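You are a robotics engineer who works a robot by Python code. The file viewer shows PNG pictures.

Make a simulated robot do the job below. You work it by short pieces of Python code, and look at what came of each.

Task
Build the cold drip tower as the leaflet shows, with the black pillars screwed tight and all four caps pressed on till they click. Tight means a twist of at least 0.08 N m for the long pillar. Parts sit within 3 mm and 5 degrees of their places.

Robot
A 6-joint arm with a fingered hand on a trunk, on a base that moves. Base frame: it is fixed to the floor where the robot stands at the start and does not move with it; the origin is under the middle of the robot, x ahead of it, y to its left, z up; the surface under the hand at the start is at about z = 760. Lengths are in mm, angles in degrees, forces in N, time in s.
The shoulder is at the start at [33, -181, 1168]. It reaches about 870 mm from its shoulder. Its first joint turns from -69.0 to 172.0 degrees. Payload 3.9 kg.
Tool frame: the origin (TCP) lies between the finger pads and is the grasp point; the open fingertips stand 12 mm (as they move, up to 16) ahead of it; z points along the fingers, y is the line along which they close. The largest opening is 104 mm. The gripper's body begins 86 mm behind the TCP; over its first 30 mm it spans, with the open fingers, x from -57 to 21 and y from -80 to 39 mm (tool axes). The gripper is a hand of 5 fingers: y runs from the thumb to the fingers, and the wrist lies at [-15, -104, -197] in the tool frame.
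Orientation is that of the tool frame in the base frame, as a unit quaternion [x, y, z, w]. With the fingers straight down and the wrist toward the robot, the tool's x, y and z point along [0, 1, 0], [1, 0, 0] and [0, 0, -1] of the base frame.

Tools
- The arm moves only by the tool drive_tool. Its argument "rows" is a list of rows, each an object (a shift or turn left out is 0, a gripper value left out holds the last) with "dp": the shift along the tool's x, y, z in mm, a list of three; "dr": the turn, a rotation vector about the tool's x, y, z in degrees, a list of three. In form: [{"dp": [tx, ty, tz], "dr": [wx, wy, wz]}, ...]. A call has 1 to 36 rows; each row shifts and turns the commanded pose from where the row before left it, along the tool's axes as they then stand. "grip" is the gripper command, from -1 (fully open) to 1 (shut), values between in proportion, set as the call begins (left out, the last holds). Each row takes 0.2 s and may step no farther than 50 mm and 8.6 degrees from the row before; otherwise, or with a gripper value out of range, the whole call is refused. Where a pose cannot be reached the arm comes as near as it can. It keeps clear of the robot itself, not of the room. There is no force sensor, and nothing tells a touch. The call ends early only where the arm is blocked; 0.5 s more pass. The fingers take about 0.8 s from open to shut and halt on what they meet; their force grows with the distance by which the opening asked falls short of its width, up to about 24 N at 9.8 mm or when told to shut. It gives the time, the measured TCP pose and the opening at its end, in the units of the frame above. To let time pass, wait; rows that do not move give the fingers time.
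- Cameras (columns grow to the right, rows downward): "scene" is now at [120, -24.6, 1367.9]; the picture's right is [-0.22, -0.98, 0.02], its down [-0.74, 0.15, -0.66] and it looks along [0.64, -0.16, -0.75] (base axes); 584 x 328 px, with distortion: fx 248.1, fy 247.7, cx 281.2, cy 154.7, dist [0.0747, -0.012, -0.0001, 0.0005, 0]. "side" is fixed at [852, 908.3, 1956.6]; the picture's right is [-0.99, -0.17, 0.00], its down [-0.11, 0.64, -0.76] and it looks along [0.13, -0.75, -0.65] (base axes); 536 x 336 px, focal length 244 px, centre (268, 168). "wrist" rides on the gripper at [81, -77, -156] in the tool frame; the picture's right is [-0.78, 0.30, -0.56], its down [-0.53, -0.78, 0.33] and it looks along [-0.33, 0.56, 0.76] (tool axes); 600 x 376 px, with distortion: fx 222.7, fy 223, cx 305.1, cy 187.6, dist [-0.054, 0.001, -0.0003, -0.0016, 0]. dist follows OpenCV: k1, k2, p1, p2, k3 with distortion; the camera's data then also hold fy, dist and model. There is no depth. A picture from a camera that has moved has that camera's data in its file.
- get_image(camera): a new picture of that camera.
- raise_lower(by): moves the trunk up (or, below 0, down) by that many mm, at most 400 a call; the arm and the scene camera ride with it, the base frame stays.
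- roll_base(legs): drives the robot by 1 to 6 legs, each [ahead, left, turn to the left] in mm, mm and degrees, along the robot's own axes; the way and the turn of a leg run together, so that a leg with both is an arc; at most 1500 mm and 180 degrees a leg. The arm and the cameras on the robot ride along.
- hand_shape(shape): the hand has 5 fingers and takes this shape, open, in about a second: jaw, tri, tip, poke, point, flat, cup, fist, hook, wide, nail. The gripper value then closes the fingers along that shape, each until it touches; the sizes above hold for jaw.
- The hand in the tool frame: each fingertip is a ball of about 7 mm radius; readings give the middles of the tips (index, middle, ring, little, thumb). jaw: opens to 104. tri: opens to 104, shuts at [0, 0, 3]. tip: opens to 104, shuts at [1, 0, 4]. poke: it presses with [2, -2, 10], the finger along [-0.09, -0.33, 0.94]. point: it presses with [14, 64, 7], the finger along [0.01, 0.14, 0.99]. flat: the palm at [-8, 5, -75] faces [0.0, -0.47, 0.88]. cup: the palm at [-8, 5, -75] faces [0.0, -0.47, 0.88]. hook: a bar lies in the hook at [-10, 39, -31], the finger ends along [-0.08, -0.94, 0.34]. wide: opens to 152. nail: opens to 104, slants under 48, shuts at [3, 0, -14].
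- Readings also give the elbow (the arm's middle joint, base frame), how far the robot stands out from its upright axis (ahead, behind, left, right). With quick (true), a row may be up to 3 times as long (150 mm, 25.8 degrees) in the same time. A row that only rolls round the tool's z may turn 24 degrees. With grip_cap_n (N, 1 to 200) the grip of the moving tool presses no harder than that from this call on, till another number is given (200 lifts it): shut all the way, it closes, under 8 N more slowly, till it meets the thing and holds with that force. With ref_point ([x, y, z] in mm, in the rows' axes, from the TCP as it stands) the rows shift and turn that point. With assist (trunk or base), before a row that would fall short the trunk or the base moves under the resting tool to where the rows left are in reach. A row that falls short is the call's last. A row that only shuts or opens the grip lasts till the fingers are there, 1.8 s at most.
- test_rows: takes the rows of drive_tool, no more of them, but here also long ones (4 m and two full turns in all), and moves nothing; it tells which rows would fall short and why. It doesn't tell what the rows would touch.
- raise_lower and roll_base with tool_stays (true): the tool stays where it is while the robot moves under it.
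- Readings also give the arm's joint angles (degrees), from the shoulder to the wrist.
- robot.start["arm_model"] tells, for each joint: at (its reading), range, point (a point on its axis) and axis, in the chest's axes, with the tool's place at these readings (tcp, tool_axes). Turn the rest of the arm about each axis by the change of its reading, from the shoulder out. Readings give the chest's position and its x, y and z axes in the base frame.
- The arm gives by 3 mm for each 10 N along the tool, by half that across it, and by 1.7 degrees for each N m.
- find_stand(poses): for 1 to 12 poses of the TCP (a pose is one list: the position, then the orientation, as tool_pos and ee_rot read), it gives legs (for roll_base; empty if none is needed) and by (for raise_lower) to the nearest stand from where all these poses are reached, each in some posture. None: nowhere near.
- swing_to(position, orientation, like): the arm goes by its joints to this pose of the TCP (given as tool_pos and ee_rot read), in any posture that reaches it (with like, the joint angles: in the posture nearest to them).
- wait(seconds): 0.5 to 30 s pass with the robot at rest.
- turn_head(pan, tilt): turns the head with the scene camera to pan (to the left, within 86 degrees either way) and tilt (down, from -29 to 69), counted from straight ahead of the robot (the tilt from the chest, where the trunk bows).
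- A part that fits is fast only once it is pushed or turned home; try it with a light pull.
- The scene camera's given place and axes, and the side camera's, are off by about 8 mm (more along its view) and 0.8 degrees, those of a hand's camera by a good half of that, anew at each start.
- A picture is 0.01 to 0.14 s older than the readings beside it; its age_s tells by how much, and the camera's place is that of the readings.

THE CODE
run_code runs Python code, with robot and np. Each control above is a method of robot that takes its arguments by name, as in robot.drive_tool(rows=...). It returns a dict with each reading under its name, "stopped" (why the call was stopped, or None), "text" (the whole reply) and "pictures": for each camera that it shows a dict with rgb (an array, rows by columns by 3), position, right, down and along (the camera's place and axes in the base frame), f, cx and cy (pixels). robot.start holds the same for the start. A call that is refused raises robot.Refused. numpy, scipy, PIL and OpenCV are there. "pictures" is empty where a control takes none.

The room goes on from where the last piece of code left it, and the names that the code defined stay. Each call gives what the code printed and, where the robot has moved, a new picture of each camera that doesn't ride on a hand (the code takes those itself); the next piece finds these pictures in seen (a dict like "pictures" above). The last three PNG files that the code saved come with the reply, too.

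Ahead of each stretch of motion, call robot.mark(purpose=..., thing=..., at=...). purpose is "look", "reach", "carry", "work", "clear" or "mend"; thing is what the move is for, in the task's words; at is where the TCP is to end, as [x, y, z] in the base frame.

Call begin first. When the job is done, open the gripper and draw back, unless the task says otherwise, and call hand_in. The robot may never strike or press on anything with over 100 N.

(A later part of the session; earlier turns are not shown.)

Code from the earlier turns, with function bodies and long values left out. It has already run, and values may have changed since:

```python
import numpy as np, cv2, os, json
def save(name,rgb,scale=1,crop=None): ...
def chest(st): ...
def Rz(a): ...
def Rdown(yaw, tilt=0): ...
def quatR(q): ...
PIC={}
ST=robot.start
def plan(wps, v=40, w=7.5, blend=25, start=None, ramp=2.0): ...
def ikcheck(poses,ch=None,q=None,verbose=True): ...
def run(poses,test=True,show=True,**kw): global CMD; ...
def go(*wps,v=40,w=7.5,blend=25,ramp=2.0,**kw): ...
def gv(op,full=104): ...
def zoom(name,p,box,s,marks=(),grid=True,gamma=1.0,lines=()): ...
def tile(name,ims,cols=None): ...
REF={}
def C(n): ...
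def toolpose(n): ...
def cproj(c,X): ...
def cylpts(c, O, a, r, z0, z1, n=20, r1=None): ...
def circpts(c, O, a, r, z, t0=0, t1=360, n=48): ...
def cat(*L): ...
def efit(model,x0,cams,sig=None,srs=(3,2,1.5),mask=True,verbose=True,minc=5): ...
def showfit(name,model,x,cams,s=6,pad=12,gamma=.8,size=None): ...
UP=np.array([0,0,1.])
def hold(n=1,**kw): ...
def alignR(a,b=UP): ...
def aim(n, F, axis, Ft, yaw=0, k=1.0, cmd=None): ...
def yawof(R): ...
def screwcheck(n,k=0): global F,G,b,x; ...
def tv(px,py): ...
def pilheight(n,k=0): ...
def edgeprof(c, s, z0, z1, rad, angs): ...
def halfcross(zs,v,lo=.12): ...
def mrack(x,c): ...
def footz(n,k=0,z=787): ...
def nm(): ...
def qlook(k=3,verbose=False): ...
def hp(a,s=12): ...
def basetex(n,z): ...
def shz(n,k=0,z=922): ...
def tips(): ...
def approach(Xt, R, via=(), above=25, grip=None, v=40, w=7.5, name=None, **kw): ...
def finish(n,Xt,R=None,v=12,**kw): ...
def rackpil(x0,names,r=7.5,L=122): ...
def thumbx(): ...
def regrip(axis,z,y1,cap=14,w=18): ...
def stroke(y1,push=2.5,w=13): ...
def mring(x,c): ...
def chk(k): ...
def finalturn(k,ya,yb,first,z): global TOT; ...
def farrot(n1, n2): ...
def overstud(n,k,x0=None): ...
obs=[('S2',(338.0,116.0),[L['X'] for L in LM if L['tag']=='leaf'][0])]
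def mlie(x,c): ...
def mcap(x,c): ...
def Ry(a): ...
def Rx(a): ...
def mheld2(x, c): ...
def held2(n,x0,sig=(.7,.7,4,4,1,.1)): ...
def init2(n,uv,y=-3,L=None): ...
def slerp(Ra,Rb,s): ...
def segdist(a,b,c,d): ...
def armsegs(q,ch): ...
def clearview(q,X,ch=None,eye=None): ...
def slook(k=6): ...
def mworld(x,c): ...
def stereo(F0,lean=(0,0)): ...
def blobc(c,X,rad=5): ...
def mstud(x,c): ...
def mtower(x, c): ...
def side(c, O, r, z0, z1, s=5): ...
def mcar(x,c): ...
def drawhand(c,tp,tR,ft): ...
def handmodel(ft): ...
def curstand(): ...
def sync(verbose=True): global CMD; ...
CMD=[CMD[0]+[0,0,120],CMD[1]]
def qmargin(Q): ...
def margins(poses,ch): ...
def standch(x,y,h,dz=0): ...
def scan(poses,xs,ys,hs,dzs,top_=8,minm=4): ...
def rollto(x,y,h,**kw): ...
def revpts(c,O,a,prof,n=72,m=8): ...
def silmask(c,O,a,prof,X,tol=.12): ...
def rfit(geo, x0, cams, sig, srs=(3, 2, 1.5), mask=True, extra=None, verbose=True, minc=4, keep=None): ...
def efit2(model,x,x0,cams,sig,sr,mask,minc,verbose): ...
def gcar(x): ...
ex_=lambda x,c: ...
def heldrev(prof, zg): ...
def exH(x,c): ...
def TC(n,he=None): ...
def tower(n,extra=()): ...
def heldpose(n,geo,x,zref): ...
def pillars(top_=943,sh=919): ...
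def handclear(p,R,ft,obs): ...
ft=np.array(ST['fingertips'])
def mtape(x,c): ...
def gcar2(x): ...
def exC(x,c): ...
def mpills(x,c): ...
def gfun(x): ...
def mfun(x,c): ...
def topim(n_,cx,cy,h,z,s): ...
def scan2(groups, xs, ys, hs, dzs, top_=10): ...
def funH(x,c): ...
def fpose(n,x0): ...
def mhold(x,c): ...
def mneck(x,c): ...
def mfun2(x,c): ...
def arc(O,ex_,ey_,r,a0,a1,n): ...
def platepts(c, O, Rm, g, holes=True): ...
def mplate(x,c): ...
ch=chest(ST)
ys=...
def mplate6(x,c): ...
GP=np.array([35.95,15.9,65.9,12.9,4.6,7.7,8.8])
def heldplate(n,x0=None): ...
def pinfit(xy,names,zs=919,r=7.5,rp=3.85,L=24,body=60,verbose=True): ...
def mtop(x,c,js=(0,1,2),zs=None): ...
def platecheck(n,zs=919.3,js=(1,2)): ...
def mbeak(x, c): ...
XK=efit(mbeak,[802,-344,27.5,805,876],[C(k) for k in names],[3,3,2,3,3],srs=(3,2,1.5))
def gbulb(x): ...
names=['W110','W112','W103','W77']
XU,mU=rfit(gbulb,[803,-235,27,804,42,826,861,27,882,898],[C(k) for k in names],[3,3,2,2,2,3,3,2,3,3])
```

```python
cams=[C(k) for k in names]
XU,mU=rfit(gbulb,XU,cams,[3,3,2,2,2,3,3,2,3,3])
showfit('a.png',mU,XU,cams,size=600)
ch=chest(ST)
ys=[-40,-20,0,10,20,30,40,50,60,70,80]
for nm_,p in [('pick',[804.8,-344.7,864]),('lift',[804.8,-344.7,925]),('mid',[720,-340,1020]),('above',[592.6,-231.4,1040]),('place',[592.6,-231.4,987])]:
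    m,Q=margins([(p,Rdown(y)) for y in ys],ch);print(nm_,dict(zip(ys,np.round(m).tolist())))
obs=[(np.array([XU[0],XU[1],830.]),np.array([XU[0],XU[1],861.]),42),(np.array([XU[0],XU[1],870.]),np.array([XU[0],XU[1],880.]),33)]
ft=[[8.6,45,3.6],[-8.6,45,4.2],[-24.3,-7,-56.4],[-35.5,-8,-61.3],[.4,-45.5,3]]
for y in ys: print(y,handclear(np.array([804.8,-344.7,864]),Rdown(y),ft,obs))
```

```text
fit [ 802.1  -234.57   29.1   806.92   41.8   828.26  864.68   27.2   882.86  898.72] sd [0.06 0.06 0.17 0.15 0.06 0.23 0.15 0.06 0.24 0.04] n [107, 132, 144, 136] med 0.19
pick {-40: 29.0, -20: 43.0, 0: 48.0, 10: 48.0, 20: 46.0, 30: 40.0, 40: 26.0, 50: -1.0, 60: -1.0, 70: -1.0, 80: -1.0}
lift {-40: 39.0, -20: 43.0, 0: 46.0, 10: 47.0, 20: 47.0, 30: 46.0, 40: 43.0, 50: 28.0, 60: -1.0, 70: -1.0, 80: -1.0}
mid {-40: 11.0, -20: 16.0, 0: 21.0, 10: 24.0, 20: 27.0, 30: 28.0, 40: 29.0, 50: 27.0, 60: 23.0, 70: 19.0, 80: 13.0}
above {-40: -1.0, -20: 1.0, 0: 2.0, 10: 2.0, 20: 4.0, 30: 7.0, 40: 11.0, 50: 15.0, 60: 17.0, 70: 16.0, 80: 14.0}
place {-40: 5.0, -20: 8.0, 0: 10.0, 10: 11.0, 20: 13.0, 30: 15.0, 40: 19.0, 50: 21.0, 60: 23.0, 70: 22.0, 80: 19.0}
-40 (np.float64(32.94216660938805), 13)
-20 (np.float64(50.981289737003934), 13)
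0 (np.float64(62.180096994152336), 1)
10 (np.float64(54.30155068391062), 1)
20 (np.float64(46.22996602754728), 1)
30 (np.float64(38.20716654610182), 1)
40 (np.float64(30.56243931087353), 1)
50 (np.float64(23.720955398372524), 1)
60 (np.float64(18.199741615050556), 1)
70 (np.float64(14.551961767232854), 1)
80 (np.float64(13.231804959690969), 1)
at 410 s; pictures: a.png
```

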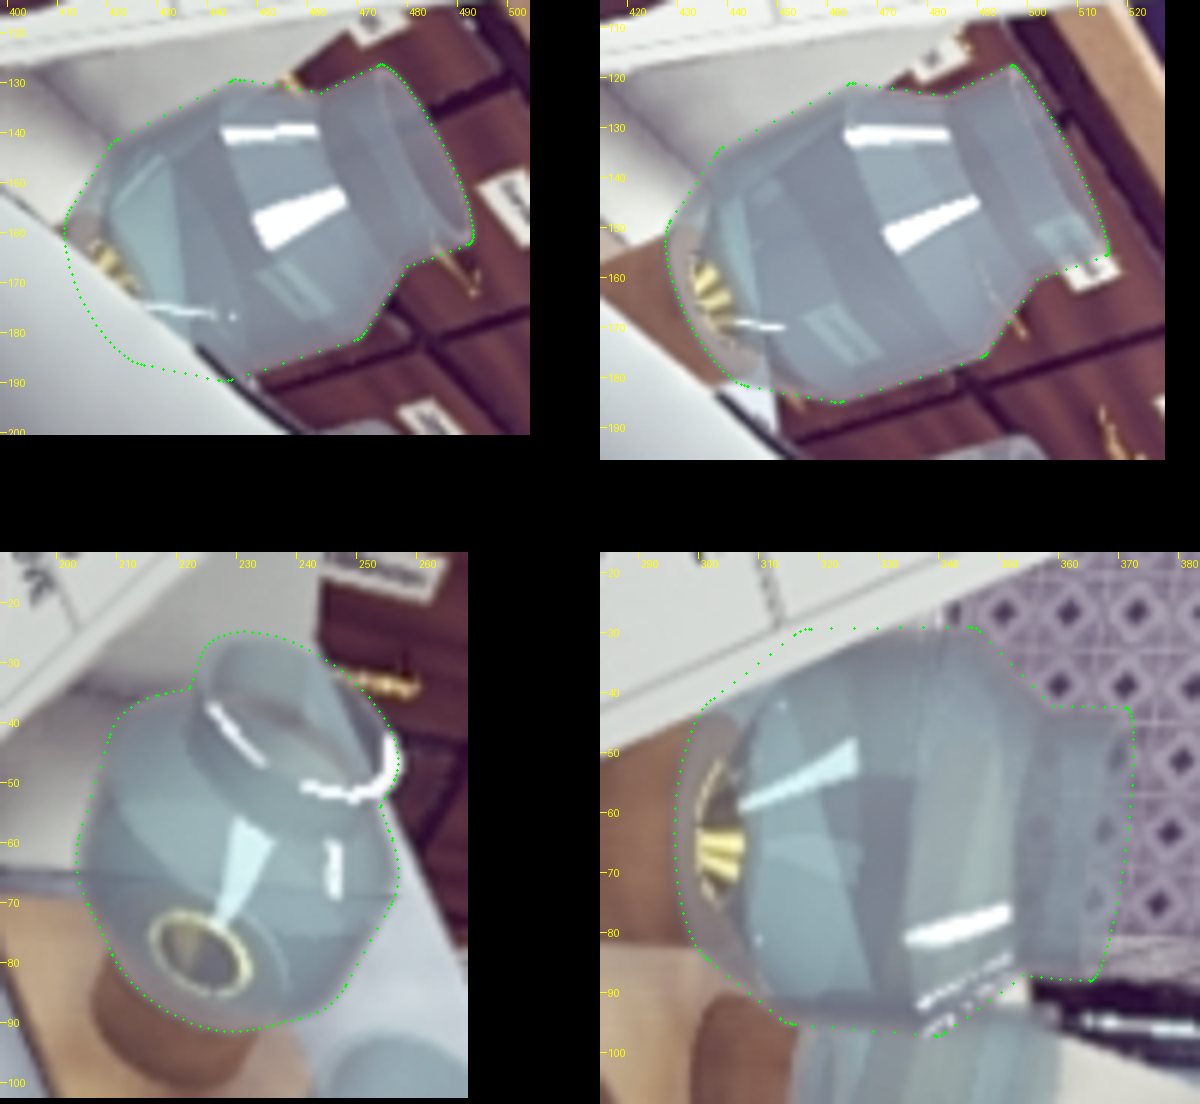

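```python
robot.mark(purpose='clear',thing='first three-armed plate',at=[592.3,-231.2,975])
hold(1,grip=gv(80))
robot.mark(purpose='reach',thing='glass beaker',at=[804.8,-344.7,867])
p0=CMD[0].copy()
ps=plan([(p0+[0,0,52],CMD[1]),([700,-300,985],Rdown(48)),([795,-342,945],Rdown(22)),([804.8,-344.7,900],Rdown(20))],v=38,blend=22)
ikcheck(ps);print(np.array([p for p,_ in ps]).round()[:6]);print([round(handclear(p,R,ft,obs+pillars(945))[0]) for p,R in ps])
run(ps)
n=qlook(verbose=True)
XK2=efit(mbeak,XK,[C(n)],[2,2,.1,.3,.3],srs=(2.5,1.5,1.))
showfit('a.png',mbeak,XK2,[C(n)],size=700)
save('b.png',PIC[n]['rgb'],2)
```

```text
t 411.4 stop None pos [594.0, -230.0, 927.8] err [1.83 1.05 1.8 ] rot err [ 0.23 -0.03 -0.21] open 81.7 j [19.4, 34.6, 0.0, 106.7, 59.7, -89.7, -29.8]
ik worst 0.02 margin 21.9 end [ 45.  30.  54.  27. -65.  -8.]
[[ 592. -231.  940.]
 [ 594. -232.  968.]
 [ 615. -245.  979.]
 [ 641. -262.  981.]
 [ 667. -279.  983.]
 [ 694. -296.  984.]]
[14, 26, 39, 27, 34, 60, 73, 60, 58, 62, 56, 53]
t 414.4 stop None pos [805.6, -343.3, 900.3] err [0.8 1.4 0.3] rot err [0.13 0.19 0.04] open 81.7 j [45.2, 30.0, 0.0, 55.2, 26.3, -65.4, -7.7]
W117: 31 lm, corr [-0.26  1.15  0.34  0.09 -0.    0.09] med 0.23 tool [ 805.64 -343.32  900.37] vs cmd [0.84 1.38 0.37] [0.09 0.11 0.15]
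fit [ 804.84 -344.17   28.81  806.14  876.14] sd [0.16 0.13 0.09 0.29 0.29] n [30] med 0.12
at 414 s; pictures: scene, side, a.png, b.png
```

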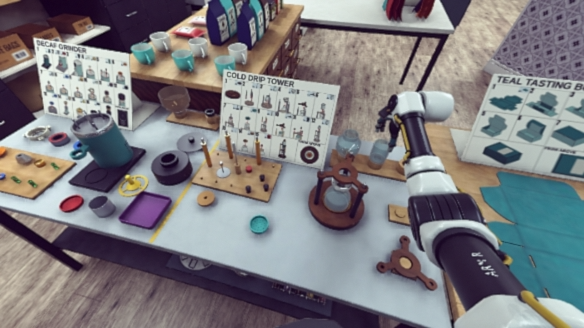

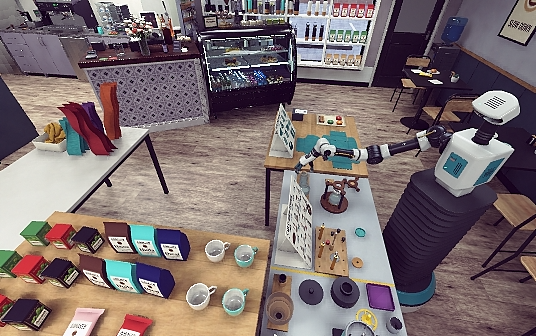

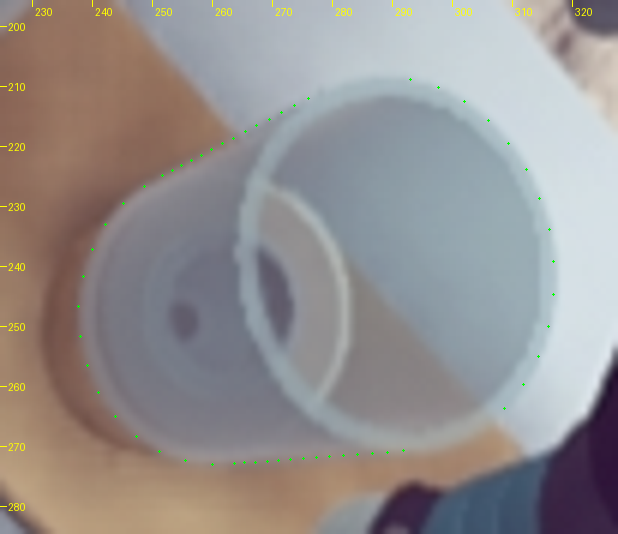

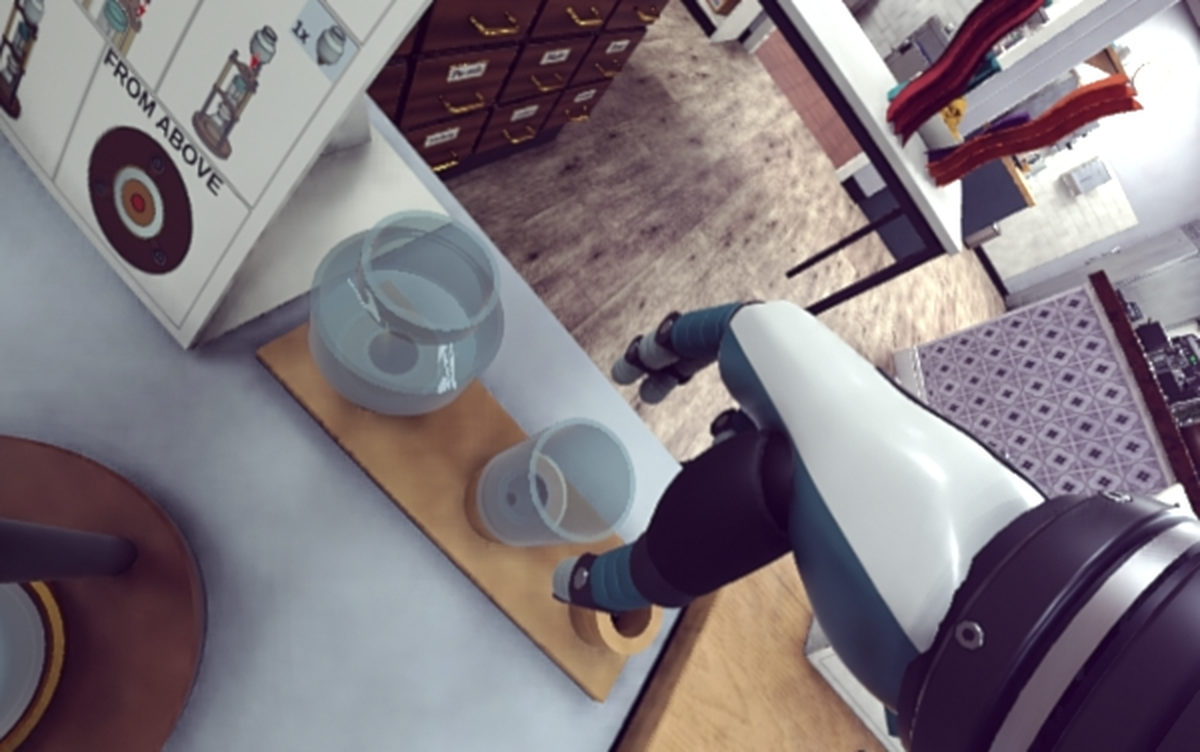

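```python
finish(n,[804.8,-344.4,865.5],R=Rdown(20),v=16)
hold(1,grip=1,grip_cap_n=12)
print(tips())
n=qlook(verbose=True)
def mbk(x,c): # centre of rim x,y,z, lean x,y (deg)
    a=np.array([np.radians(x[3]),np.radians(x[4]),1.]);a/=np.linalg.norm(a);O=np.array(x[:3])
    return cat(cylpts(c,O,a,28.85,-66,-22,12),circpts(c,O,a,28.85,-70,-75,75,20),circpts(c,O,a,28.85,0,90,270,24),circpts(c,O,a,26.2,0,0,360,40))
xb=efit(mbk,[804.8,-344.4,876.15,0,0],[C(n)],[2,2,.5,2,2],srs=(2.5,1.5,1.))
showfit('a.png',mbk,xb,[C(n)],size=900)
```

```text
t 416.3 stop None pos [803.6, -345.0, 867.7] err [-0.36  0.78  2.57] rot err [0.22 0.3  0.19] open 81.7 j [44.1, 29.2, 0.0, 51.3, 26.7, -60.5, -9.2]
t 418.5 stop None pos [804.4, -345.5, 868.0] err [0.44 0.28 2.87] rot err [0.22 0.3  0.19] open 49.8 j [43.9, 29.2, 0.0, 51.4, 26.7, -60.5, -9.1]
[[9.2, 32.4, 3.6], [-9.2, 32.5, 4.1], [0.1, -34.4, 2.5]]
W118: 20 lm, corr [ 0.92  0.12 -0.35  0.06 -0.09  0.07] med 0.24 tool [ 802.89 -345.12  866.75] vs cmd [-1.08  0.66  1.61] [0.12 0.21 0.24]
fit [ 803.72 -345.24  876.06    0.05   -0.61] sd [0.44 0.16 0.48 0.34 0.16] n [34] med 0.16
at 418 s; pictures: scene, side, a.png
```

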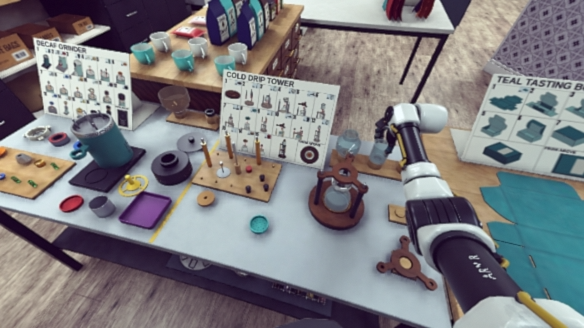

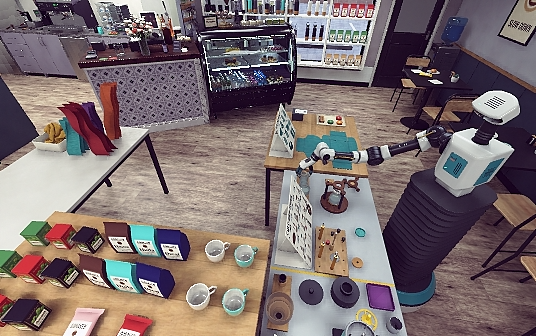

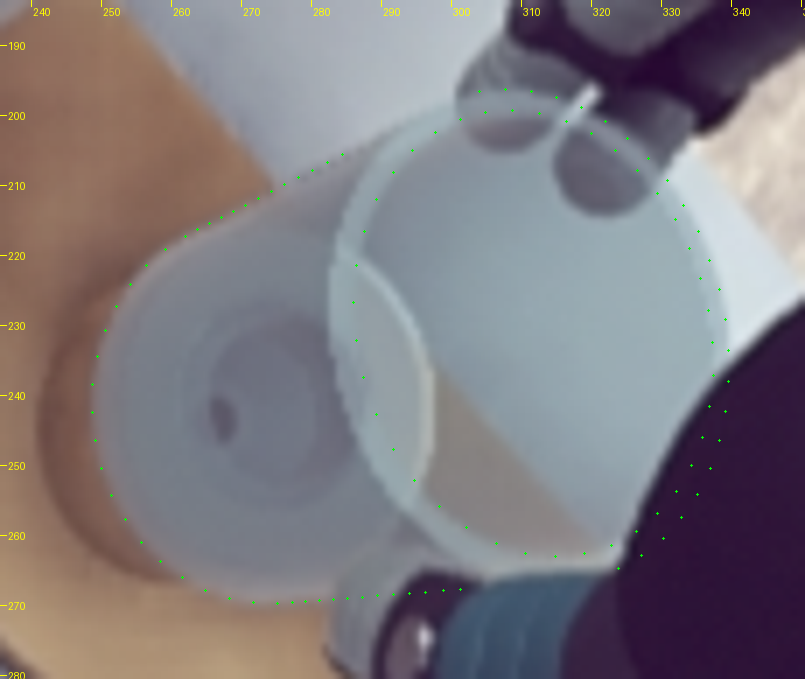

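```python
tp,tR=toolpose(n);offb=tR.T@(xb[:3]-tp);axb=tR.T@np.array([np.radians(xb[3]),np.radians(xb[4]),1.]);print(offb,axb)
Rp=Rdown(60);Xh=np.array([592.6,-231.4,1034.])-(Rp@offb)*[1,1,0]
robot.mark(purpose='carry',thing='glass beaker',at=[592.6,-231.4,990])
p0=CMD[0].copy()
ps=plan([(p0+[0.5,.3,42],CMD[1])],v=14,ramp=1)[:-1]
ps+=plan([(p0+[0,0,80],Rdown(22)),([735,-350,1025],Rdown(40)),([635,-320,1046],Rdown(55)),([597,-245,1046],Rp),(Xh,Rp)],v=30,blend=22,start=ps[-1])
ikcheck(ps);print(np.array([p for p,_ in ps]).round())
run(ps);assert ST['opening']>40
n=qlook(verbose=True);print(tips())
tp,tR=toolpose(n)
xb=efit(mbk,np.r_[tp+tR@offb,0,0],[C(n)],[1,1,.3,2,2],srs=(2.5,1.5,1.))
showfit('a.png',mbk,xb,[C(n)],size=900,pad=40)
s_=slook();zoom('b.png',PIC[s_],(300,110,390,200),10,gamma=.7)
```

```text
[-0.38  0.73 -9.31] [-0.01 -0.   -1.  ]
ik worst 0.03 margin 17.3 end [ 27.  39. 118.  57. -98.  -4.]
[[ 804. -346.  874.]
 [ 804. -346.  886.]
 [ 804. -346.  899.]
 [ 804. -346.  910.]
 [ 803. -346.  933.]
 [ 792. -347.  959.]
 [ 773. -348.  980.]
 [ 755. -349. 1002.]
 [ 734. -348. 1021.]
 [ 708. -342. 1031.]
 [ 681. -334. 1036.]
 [ 655. -326. 1042.]
 [ 632. -310. 1046.]
 [ 618. -286. 1046.]
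 [ 605. -260. 1046.]
 [ 595. -240. 1041.]
 [ 592. -232. 1034.]]
t 422.3 stop None pos [591.0, -232.2, 1035.6] err [-0.9  -0.36  1.6 ] rot err [0.03 0.11 0.09] open 49.8 j [26.8, 38.4, 0.0, 118.3, 56.2, -98.6, -3.9]
W119: 99 lm, corr [ 0.35  0.05 -0.26  0.   -0.05 -0.01] med 0.07 tool [ 590.64 -232.71 1035.82] vs cmd [-1.26 -0.87  1.82] [-0.15 -0.02  0.03]
[[9.2, 32.4, 3.6], [-9.2, 32.5, 4.1], [0.1, -34.4, 2.5]]
fit [ 591.41 -232.83 1045.2     0.52   -0.99] sd [0.22 0.25 0.29 0.17 0.26] n [34] med 0.13
at 422 s; pictures: scene, side, a.png, b.png
```

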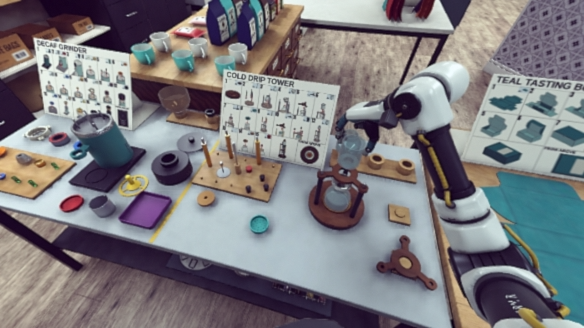

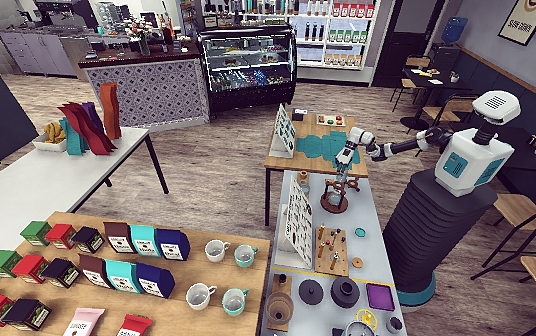

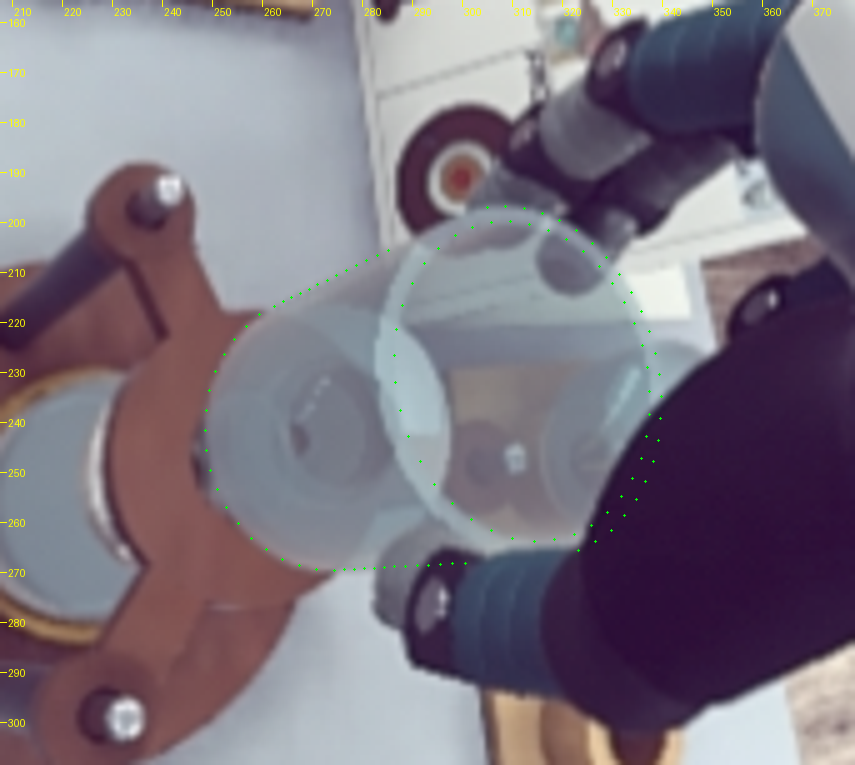

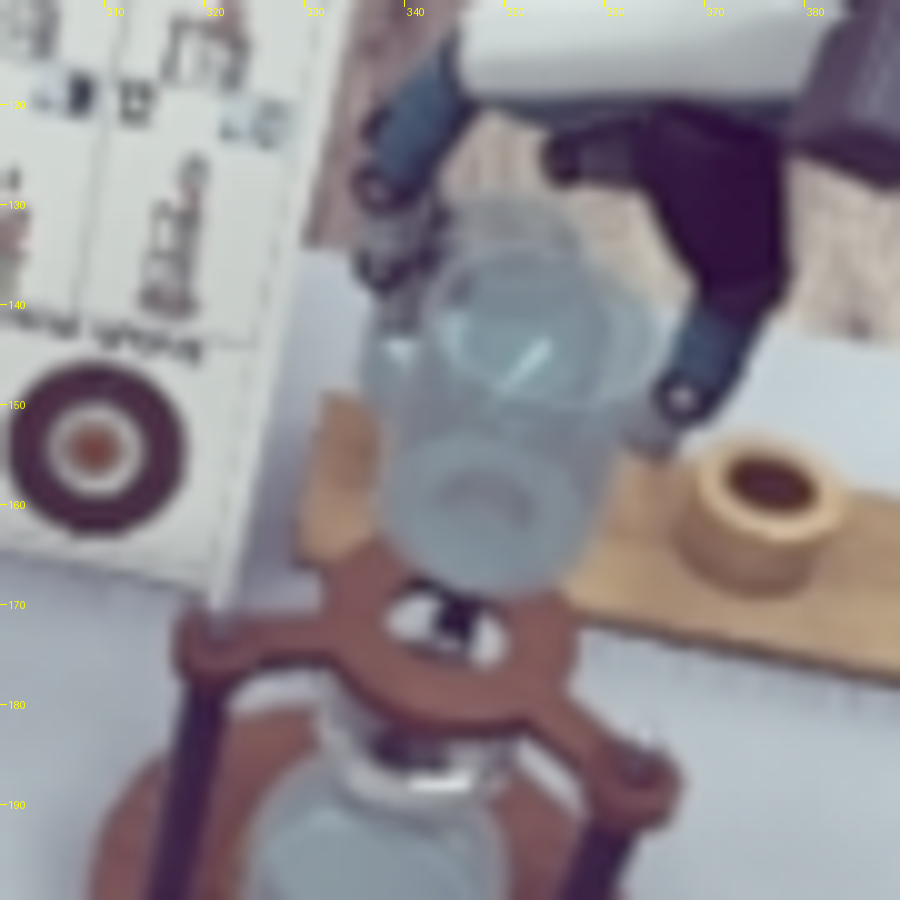

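```python
def mplw(x,c):
    X,T=platepts(c,x[:3],Rz(x[3]),GP,holes=False);return X,T
xp=efit(mplw,[592.6,-231.4,929.3,-7.1],[C(n)],[2,2,.3,1],srs=(2,1.5,1.))
PL=xp.copy()
a=np.array([np.radians(xb[3]),np.radians(xb[4]),1.]);a/=np.linalg.norm(a);F=xb[:3]-70*a;print(F)
p1,R1=aim(n,F,a,[PL[0],PL[1],955.],k=.8);p2=p1+[0,0,-17]
go((p1,R1),(p2,R1),v=9,blend=4)
n=qlook(verbose=True);tp,tR=toolpose(n)
xb=efit(mbk,np.r_[tp+tR@offb,0,0],[C(n)],[1,1,.3,2,2],srs=(2.5,1.5,1.))
xp=efit(mplw,PL,[C(n)],[2,2,.3,1],srs=(2,1.5,1.))
a=np.array([np.radians(xb[3]),np.radians(xb[4]),1.]);a/=np.linalg.norm(a);F=xb[:3]-70*a;print(F)
showfit('a.png',lambda x,c:cat(mbk(xb,c),mplw(xp,c)),None,[C(n)],size=1100)
```

```text
fit [ 592.92 -231.63  929.25   -6.97] sd [0.1  0.09 0.23 0.09] n [78] med 0.14
[ 590.77 -231.62  975.21]
t 423.8 stop None pos [594.6, -230.8, 998.3] err [0.98 0.21 1.51] rot err [ 0.06 -0.1  -0.02] open 49.8 j [22.8, 35.6, 0.0, 116.8, 51.5, -95.4, -7.8]
W120: 106 lm, corr [ 0.04 -0.08 -0.69 -0.05  0.03  0.01] med 0.07 tool [ 593.23 -231.97  998.59] vs cmd [-0.38 -0.96  1.8 ] [-0.08 -0.09  0.05]
fit [ 593.97 -232.03 1007.93    0.2    -0.3 ] sd [0.22 0.22 0.29 0.16 0.23] n [35] med 0.05
fit [ 593.04 -231.65  929.29   -7.17] sd [0.1  0.08 0.21 0.08] n [76] med 0.17
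[ 593.73 -231.66  937.93]
at 424 s; pictures: scene, side, a.png
```

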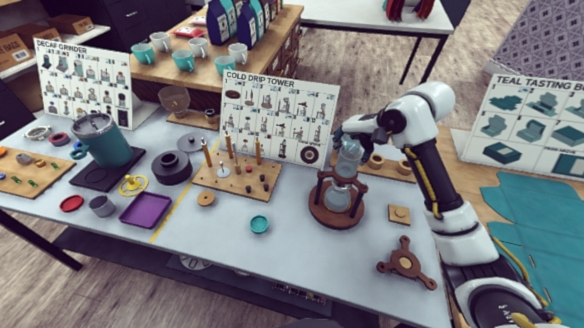

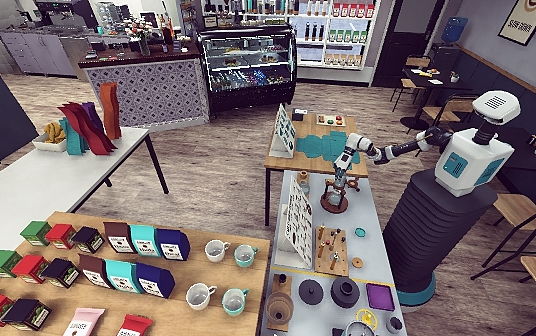

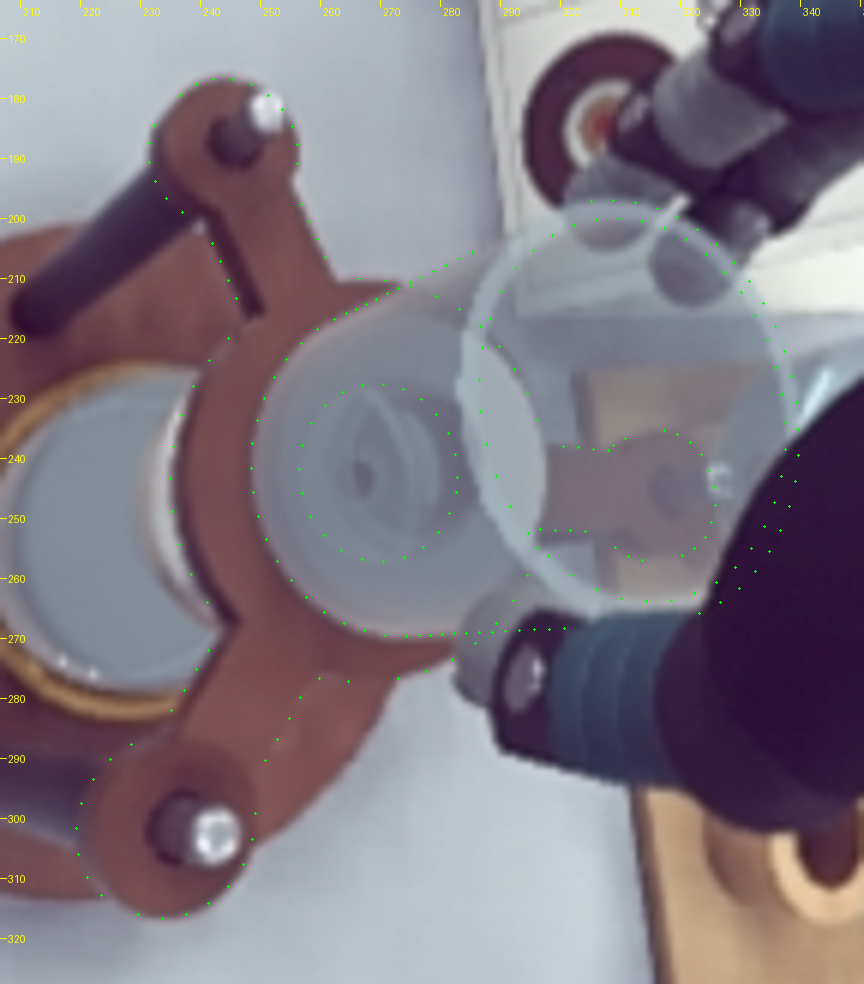

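```python
go((CMD[0]+[-.6,0,-9.6],CMD[1]),v=4)
n=qlook(verbose=True);tp,tR=toolpose(n);print(tips())
xb=efit(mbk,np.r_[tp+tR@offb,0,0],[C(n)],[1,1,.3,2,2],srs=(2.5,1.5,1.))
xp=efit(mplw,PL,[C(n)],[2,2,.3,1],srs=(2,1.5,1.))
a=np.array([np.radians(xb[3]),np.radians(xb[4]),1.]);a/=np.linalg.norm(a);F=xb[:3]-70*a;print(F)
s_=slook();zoom('b.png',PIC[s_],(300,120,390,210),10,gamma=.7)
```

```text
t 425.1 stop None pos [592.2, -231.2, 988.9] err [-0.82 -0.19  1.71] rot err [ 0.03 -0.21 -0.02] open 49.9 j [21.6, 35.1, 0.0, 116.6, 50.7, -94.3, -8.5]
W121: 107 lm, corr [ 0.07 -0.44 -0.55  0.02  0.01 -0.13] med 0.06 tool [ 592.6  -231.82  989.6 ] vs cmd [-0.41 -0.81  2.41] [-0.06 -0.18  0.03]
[[9.2, 32.4, 3.6], [-9.2, 32.5, 4.1], [0.1, -34.4, 2.5]]
fit [ 593.93 -231.65  998.98    0.66    0.04] sd [0.21 0.24 0.29 0.15 0.25] n [35] med 0.06
fit [ 593.31 -231.63  929.4    -7.12] sd [0.1  0.09 0.2  0.08] n [71] med 0.2
[ 593.13 -231.7   928.98]
at 425 s; pictures: scene, side, b.png
```

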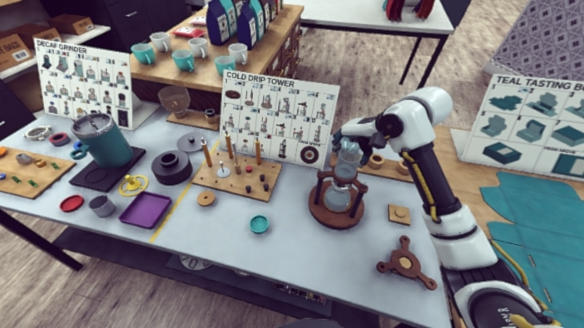

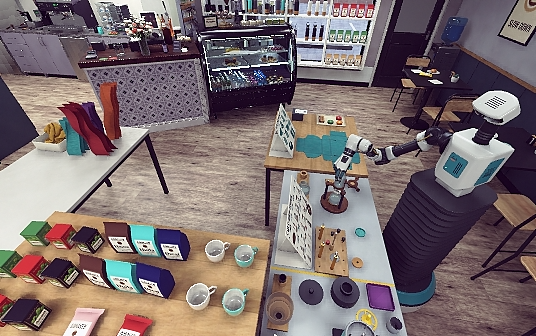

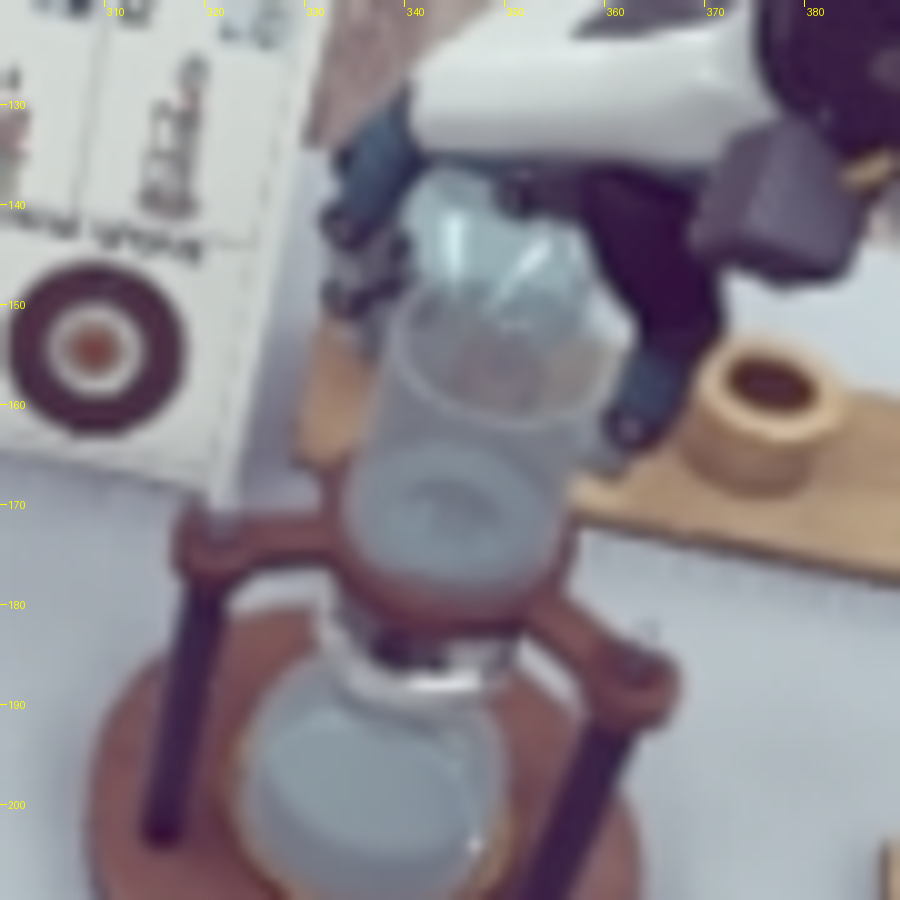

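```python
def views(X,maxd=420,margin=15):
    out=[]
    for k in PIC:
        if k[0]!='W' or k not in REF: continue
        c=C(k);d=np.array(X,float)-c['position']
        if d@c['along']<=0 or np.linalg.norm(d)>maxd or np.degrees(np.arccos(d@c['along']/np.linalg.norm(d)))>62: continue
        uv=cproj(c,np.array([X],float))[0]
        if margin<uv[0]<600-margin and margin<uv[1]<376-margin: out.append((k,int(uv[0]),int(uv[1]),round(np.linalg.norm(d)),round(np.degrees(np.arcsin(-d[2]/np.linalg.norm(d))))))
    return out
print(views([603,172.4,800]))
```

```text
[('W1', 221, 87, 416, 45), ('W3', 178, 180, 367, 68), ('W4', 89, 169, 274, 66), ('W5', 88, 172, 274, 66), ('W45', 173, 262, 273, 84), ('W46', 171, 263, 253, 85), ('W64', 211, 331, 285, 73), ('W65', 217, 338, 262, 71), ('W70', 77, 235, 271, 45), ('W71', 49, 223, 249, 41), ('W72', 85, 251, 281, 48), ('W96', 382, 232, 397, 36), ('W97', 399, 228, 379, 32), ('W98', 376, 233, 404, 37)]
at 425 s; pictures: none, as the robot has not moved
```

```python
tile('a.png',[side(C(k),(603,172.4),35,755,845,7) for k in ['W1','W70','W71','W72','W96','W97','W4','W65']],4)
```

```text
at 425 s; pictures: a.png
```

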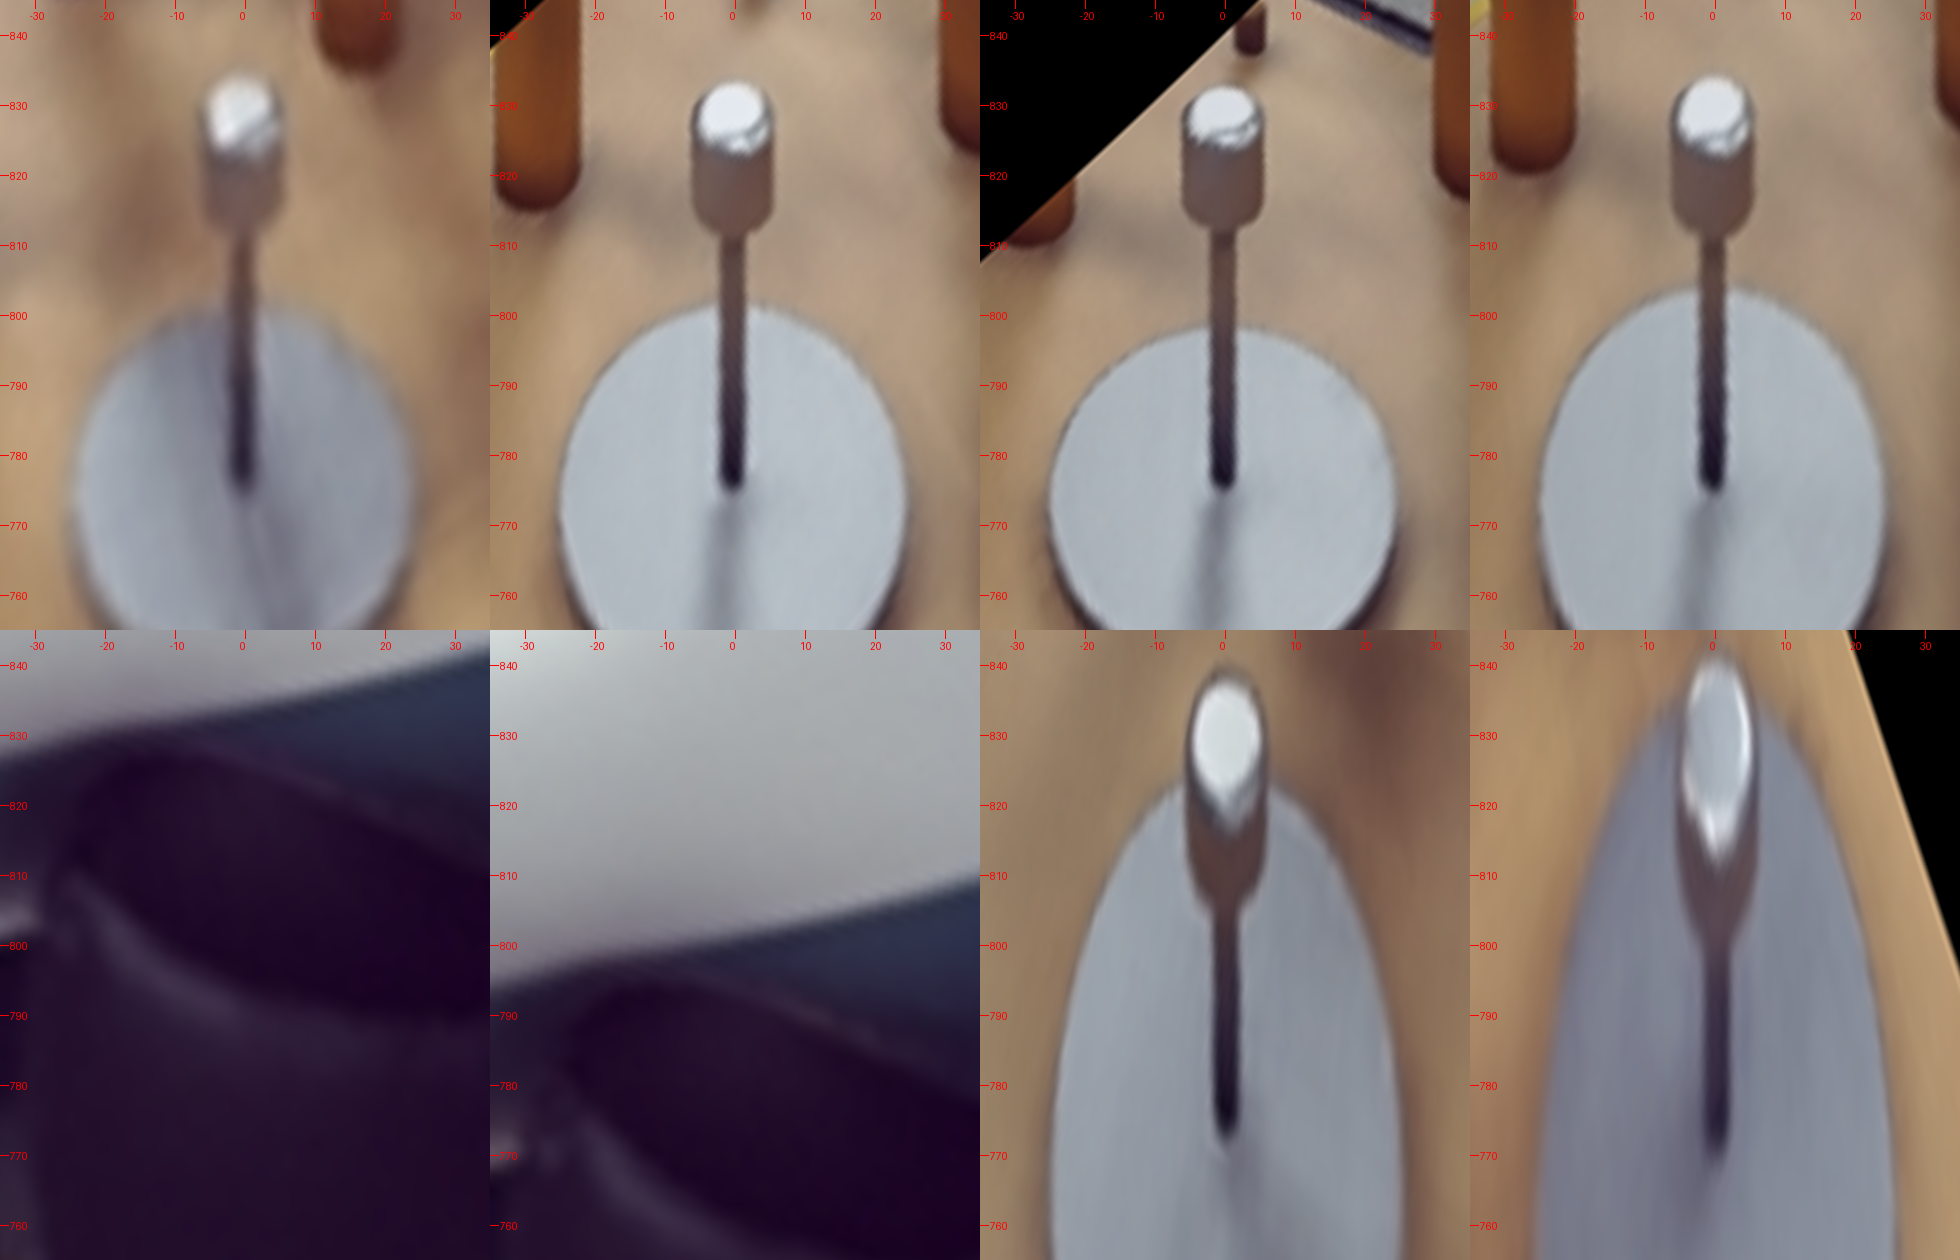

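```python
print(PIC['W80'].keys())
for k in PIC:
    p=PIC[k]
    if k[0] in 'SD' or k in('W79','W80','W73','W74','W75','W76','W5','W6','W7','W8','W65','W66'):
        st=p.get('st') or {}
        print(k,{a:(np.round(b,1).tolist() if not isinstance(b,(str,type(None),dict)) else b) for a,b in p.items() if a in('opening','tool_pos','ft','fingertips','tp')},st.get('opening'),st.get('tool_pos'),st.get('fingertips'))
```

```text
dict_keys(['position', 'right', 'down', 'along', 'f', 'cx', 'cy', 'fy', 'dist', 'model', 'age_s', 'rgb', 'st', 'cam', 'cmd'])
S0 {} 103.6 [380.6, -255.8, 937.5] [[5.9, 57.6, 2.1], [-11.0, 58.7, 4.1], [-28.4, 58.7, 0.9], [-43.5, 57.0, -19.1], [0.0, -58.7, 2.1]]
D0 {} 103.6 [380.6, -255.8, 937.5] [[5.9, 57.6, 2.1], [-11.0, 58.7, 4.1], [-28.4, 58.7, 0.9], [-43.5, 57.0, -19.1], [0.0, -58.7, 2.1]]
S1 {} 103.6 [410.7, -2.3, 939.0] [[5.9, 57.6, 2.1], [-11.0, 58.7, 4.1], [-28.4, 58.7, 0.9], [-43.5, 57.0, -19.1], [0.0, -58.7, 2.1]]
S2 {} 103.5 [630.5, -169.5, 979.1] [[5.9, 57.6, 2.1], [-11.0, 58.7, 4.1], [-28.4, 58.7, 0.9], [-43.5, 57.0, -19.1], [0.0, -58.7, 2.1]]
W5 {} 9.2 [682.7, 9.8, 891.8] [[9.0, 10.2, 3.6], [-8.9, 9.6, 3.2], [-25.0, -7.8, -59.4], [-36.7, -8.6, -65.6], [0.3, -12.1, 2.3]]
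W6 {} 7.6 [660.2, -241.8, 948.4] [[8.0, 10.0, 4.4], [-10.1, 9.4, 4.5], [-24.7, -3.4, -65.3], [-36.7, -6.3, -70.4], [0.3, -12.1, 2.3]]
W7 {} 7.6 [661.8, -243.8, 921.0] [[8.0, 10.0, 4.4], [-10.1, 9.4, 4.5], [-24.7, -3.4, -65.3], [-36.7, -6.3, -70.4], [0.3, -12.1, 2.3]]
W8 {} 7.6 [659.9, -243.1, 917.5] [[8.0, 10.0, 4.4], [-10.1, 9.4, 4.5], [-24.7, -3.4, -65.3], [-36.7, -6.3, -70.4], [0.3, -12.1, 2.3]]
S3 {} 30.5 [660.6, -244.4, 905.3] [[8.1, 22.9, 4.1], [-9.2, 22.1, 4.6], [-25.0, -5.6, -56.0], [-36.8, -8.0, -62.4], [-0.4, -23.4, 3.2]]
D3 {} 30.5 [660.6, -244.4, 905.3] [[8.1, 22.9, 4.1], [-9.2, 22.1, 4.6], [-25.0, -5.6, -56.0], [-36.8, -8.0, -62.4], [-0.4, -23.4, 3.2]]
W65 {} 7.0 [682.5, 234.5, 890.8] [[10.0, 9.1, 4.0], [-9.8, 10.0, 4.0], [-25.5, -7.1, -57.7], [-35.0, -7.3, -64.4], [-1.2, -12.8, 3.2]]
W66 {} 0.0 [571.7, -170.5, 927.5] [[8.6, 2.7, 3.6], [-9.4, 1.3, 3.4], [-24.9, -5.3, -65.0], [-36.7, -6.0, -70.7], [-0.3, -2.6, 2.1]]
S4 {} 0.0 [567.5, -175.5, 918.5] [[8.6, 2.7, 3.6], [-9.4, 1.3, 3.4], [-24.7, -4.3, -64.6], [-36.7, -6.0, -70.7], [-0.3, -2.6, 2.1]]
D4 {} 0.0 [567.5, -175.5, 918.5] [[8.6, 2.7, 3.6], [-9.4, 1.3, 3.4], [-24.7, -4.3, -64.6], [-36.7, -6.0, -70.7], [-0.3, -2.6, 2.1]]
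S5 {} 6.5 [521.7, -10.0, 830.3] [[8.4, 9.2, 4.1], [-7.5, 10.8, 5.6], [-24.9, -4.0, -64.5], [-37.1, -5.8, -69.7], [0.9, -16.1, 3.2]]
W73 {} 7.0 [571.4, -168.1, 917.5] [[7.8, 10.5, 3.9], [-10.1, 9.6, 3.7], [-25.1, -3.9, -66.3], [-37.1, -5.8, -69.7], [0.9, -16.1, 3.2]]
S6 {} 7.0 [571.4, -168.1, 917.5] [[7.8, 10.5, 3.9], [-10.1, 9.6, 3.7], [-25.1, -3.9, -66.3], [-37.1, -5.8, -69.7], [0.9, -16.1, 3.2]]
W74 {} 6.9 [573.6, -166.1, 911.1] [[8.4, 8.7, 3.7], [-10.1, 9.8, 4.4], [-25.1, -3.9, -66.3], [-37.1, -5.8, -69.7], [0.4, -13.9, 3.1]]
S7 {} 6.9 [573.6, -166.1, 911.1] [[8.4, 8.7, 3.7], [-10.1, 9.8, 4.4], [-25.1, -3.9, -66.3], [-37.1, -5.8, -69.7], [0.4, -13.9, 3.1]]
W75 {} 6.9 [573.3, -166.6, 905.3] [[8.4, 8.7, 3.7], [-10.1, 9.8, 4.4], [-25.1, -3.9, -66.3], [-37.1, -5.8, -69.7], [0.4, -13.9, 3.1]]
S8 {} 6.9 [573.3, -166.6, 905.3] [[8.4, 8.7, 3.7], [-10.1, 9.8, 4.4], [-25.1, -3.9, -66.3], [-37.1, -5.8, -69.7], [0.4, -13.9, 3.1]]
W76 {} 6.9 [572.1, -166.5, 899.8] [[8.4, 8.7, 3.7], [-8.8, 8.8, 3.7], [-25.1, -3.9, -66.3], [-37.1, -5.8, -69.7], [-0.3, -15.1, 2.1]]
S9 {} 6.9 [572.1, -166.5, 899.8] [[8.4, 8.7, 3.7], [-8.8, 8.8, 3.7], [-25.1, -3.9, -66.3], [-37.1, -5.8, -69.7], [-0.3, -15.1, 2.1]]
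S10 {} 10.2 [576.6, -168.4, 893.7] [[7.3, 10.3, 2.9], [-8.8, 7.4, 2.9], [-25.1, -3.9, -66.3], [-37.1, -5.8, -69.7], [-0.3, -15.1, 2.1]]
S11 {} 35.8 [573.2, -170.5, 908.5] [[8.6, 25.1, 4.3], [-8.6, 24.3, 3.8], [-24.9, -6.2, -55.6], [-36.9, -9.3, -61.2], [0.2, -26.0, 2.8]]
W79 {} 6.6 [565.2, -169.9, 908.1] [[9.0, 10.9, 4.1], [-7.5, 8.1, 2.6], [-25.4, -4.5, -64.6], [-37.0, -5.5, -70.4], [-0.2, -13.8, 2.7]]
W80 {} 5.9 [567.6, -170.9, 906.8] [[9.0, 9.6, 4.1], [-8.8, 9.0, 4.1], [-24.8, -5.0, -64.3], [-37.1, -7.0, -70.8], [-1.5, -12.8, 2.5]]
S12 {} 39.3 [568.6, -170.6, 901.8] [[9.6, 27.1, 4.1], [-9.3, 27.8, 4.6], [-25.2, -6.2, -56.1], [-37.5, -7.8, -63.5], [0.3, -27.4, 3.0]]
S13 {} 33.9 [592.9, -230.4, 868.0] [[8.0, 22.9, 4.5], [-7.9, 22.7, 3.7], [-25.1, -3.9, -64.7], [-36.9, -6.2, -70.4], [0.1, -26.4, 2.6]]
S14 {} 52.9 [592.0, -228.9, 985.5] [[7.8, 32.6, 4.1], [-8.9, 33.9, 4.1], [-24.7, -7.7, -54.4], [-36.1, -7.9, -62.6], [-0.2, -33.7, 2.6]]
S15 {} 50.4 [806.9, -444.8, 895.5] [[9.6, 32.0, 4.0], [-9.7, 31.7, 4.1], [-25.4, -4.4, -65.7], [-37.4, -6.2, -69.7], [-0.3, -33.9, 3.5]]
S16 {} 50.5 [593.9, -231.4, 932.4] [[9.6, 32.0, 4.0], [-9.7, 31.7, 4.1], [-25.4, -4.4, -65.7], [-37.4, -6.2, -69.7], [-0.3, -33.9, 3.5]]
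S17 {} 64.6 [592.7, -231.6, 929.0] [[10.0, 38.6, 4.7], [-9.3, 39.6, 3.5], [-25.2, -3.5, -65.3], [-37.6, -4.5, -71.2], [-0.2, -40.3, 3.9]]
S18 {} 49.8 [591.0, -232.2, 1035.6] [[9.2, 32.4, 3.6], [-9.2, 32.5, 4.1], [-24.4, -5.3, -65.5], [-37.1, -5.5, -71.1], [0.1, -34.4, 2.5]]
S19 {} 49.9 [592.2, -231.2, 988.9] [[9.2, 32.4, 3.6], [-9.2, 32.5, 4.1], [-24.4, -5.3, -65.5], [-37.1, -5.5, -71.1], [0.1, -34.4, 2.5]]
at 425 s; pictures: none, as the robot has not moved
```

```python
def handov(k,box=None,s=8,ftk=None):
    p=PIC[k];st=p['st'];ft=st['fingertips']
    if p['cam']=='wrist': c=TC(k);T=lambda X:X
    else:
        c=C(k);tp_=np.array(st['tool_pos']);tR_=quatR(st['ee_rot']);T=lambda X:tp_+np.array(X)@tR_.T
    L=[]
    for i,(a,b_,r) in enumerate(handmodel(ft)):
        if i in(0,1,3,4,12,13):
            a=T(a);b_=T(b_);L.append(cproj(c,cylpts(c,a,b_-a,r,0,np.linalg.norm(b_-a),10)[0]))
    uv=np.vstack(L);box=box or (int(uv[:,0].min()-10),int(uv[:,1].min()-10),int(uv[:,0].max()+10),int(uv[:,1].max()+10))
    return zoom(None,p,box,s,lines=[uv],gamma=.7)
tile('a.png',[handov('W66',s=7),handov('W80',s=7)])
tile('b.png',[handov(k,s=14) for k in ['S4','S6','S9','S19']],2)
for k in ['S4','S6','S9','S19']: print(k,yawof(quatR(PIC[k]['st']['ee_rot'])),C(k)['position'])
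```

```text
S4 65.09297290602876 [ 123.51  199.83 1368.79]
S6 35.17633567072447 [ 122.63  200.74 1368.77]
S9 80.50299636697284 [ 122.59  199.58 1368.85]
S19 59.97938863378284 [ 106.28 -188.48 1461.66]
at 425 s; pictures: a.png, b.png
```

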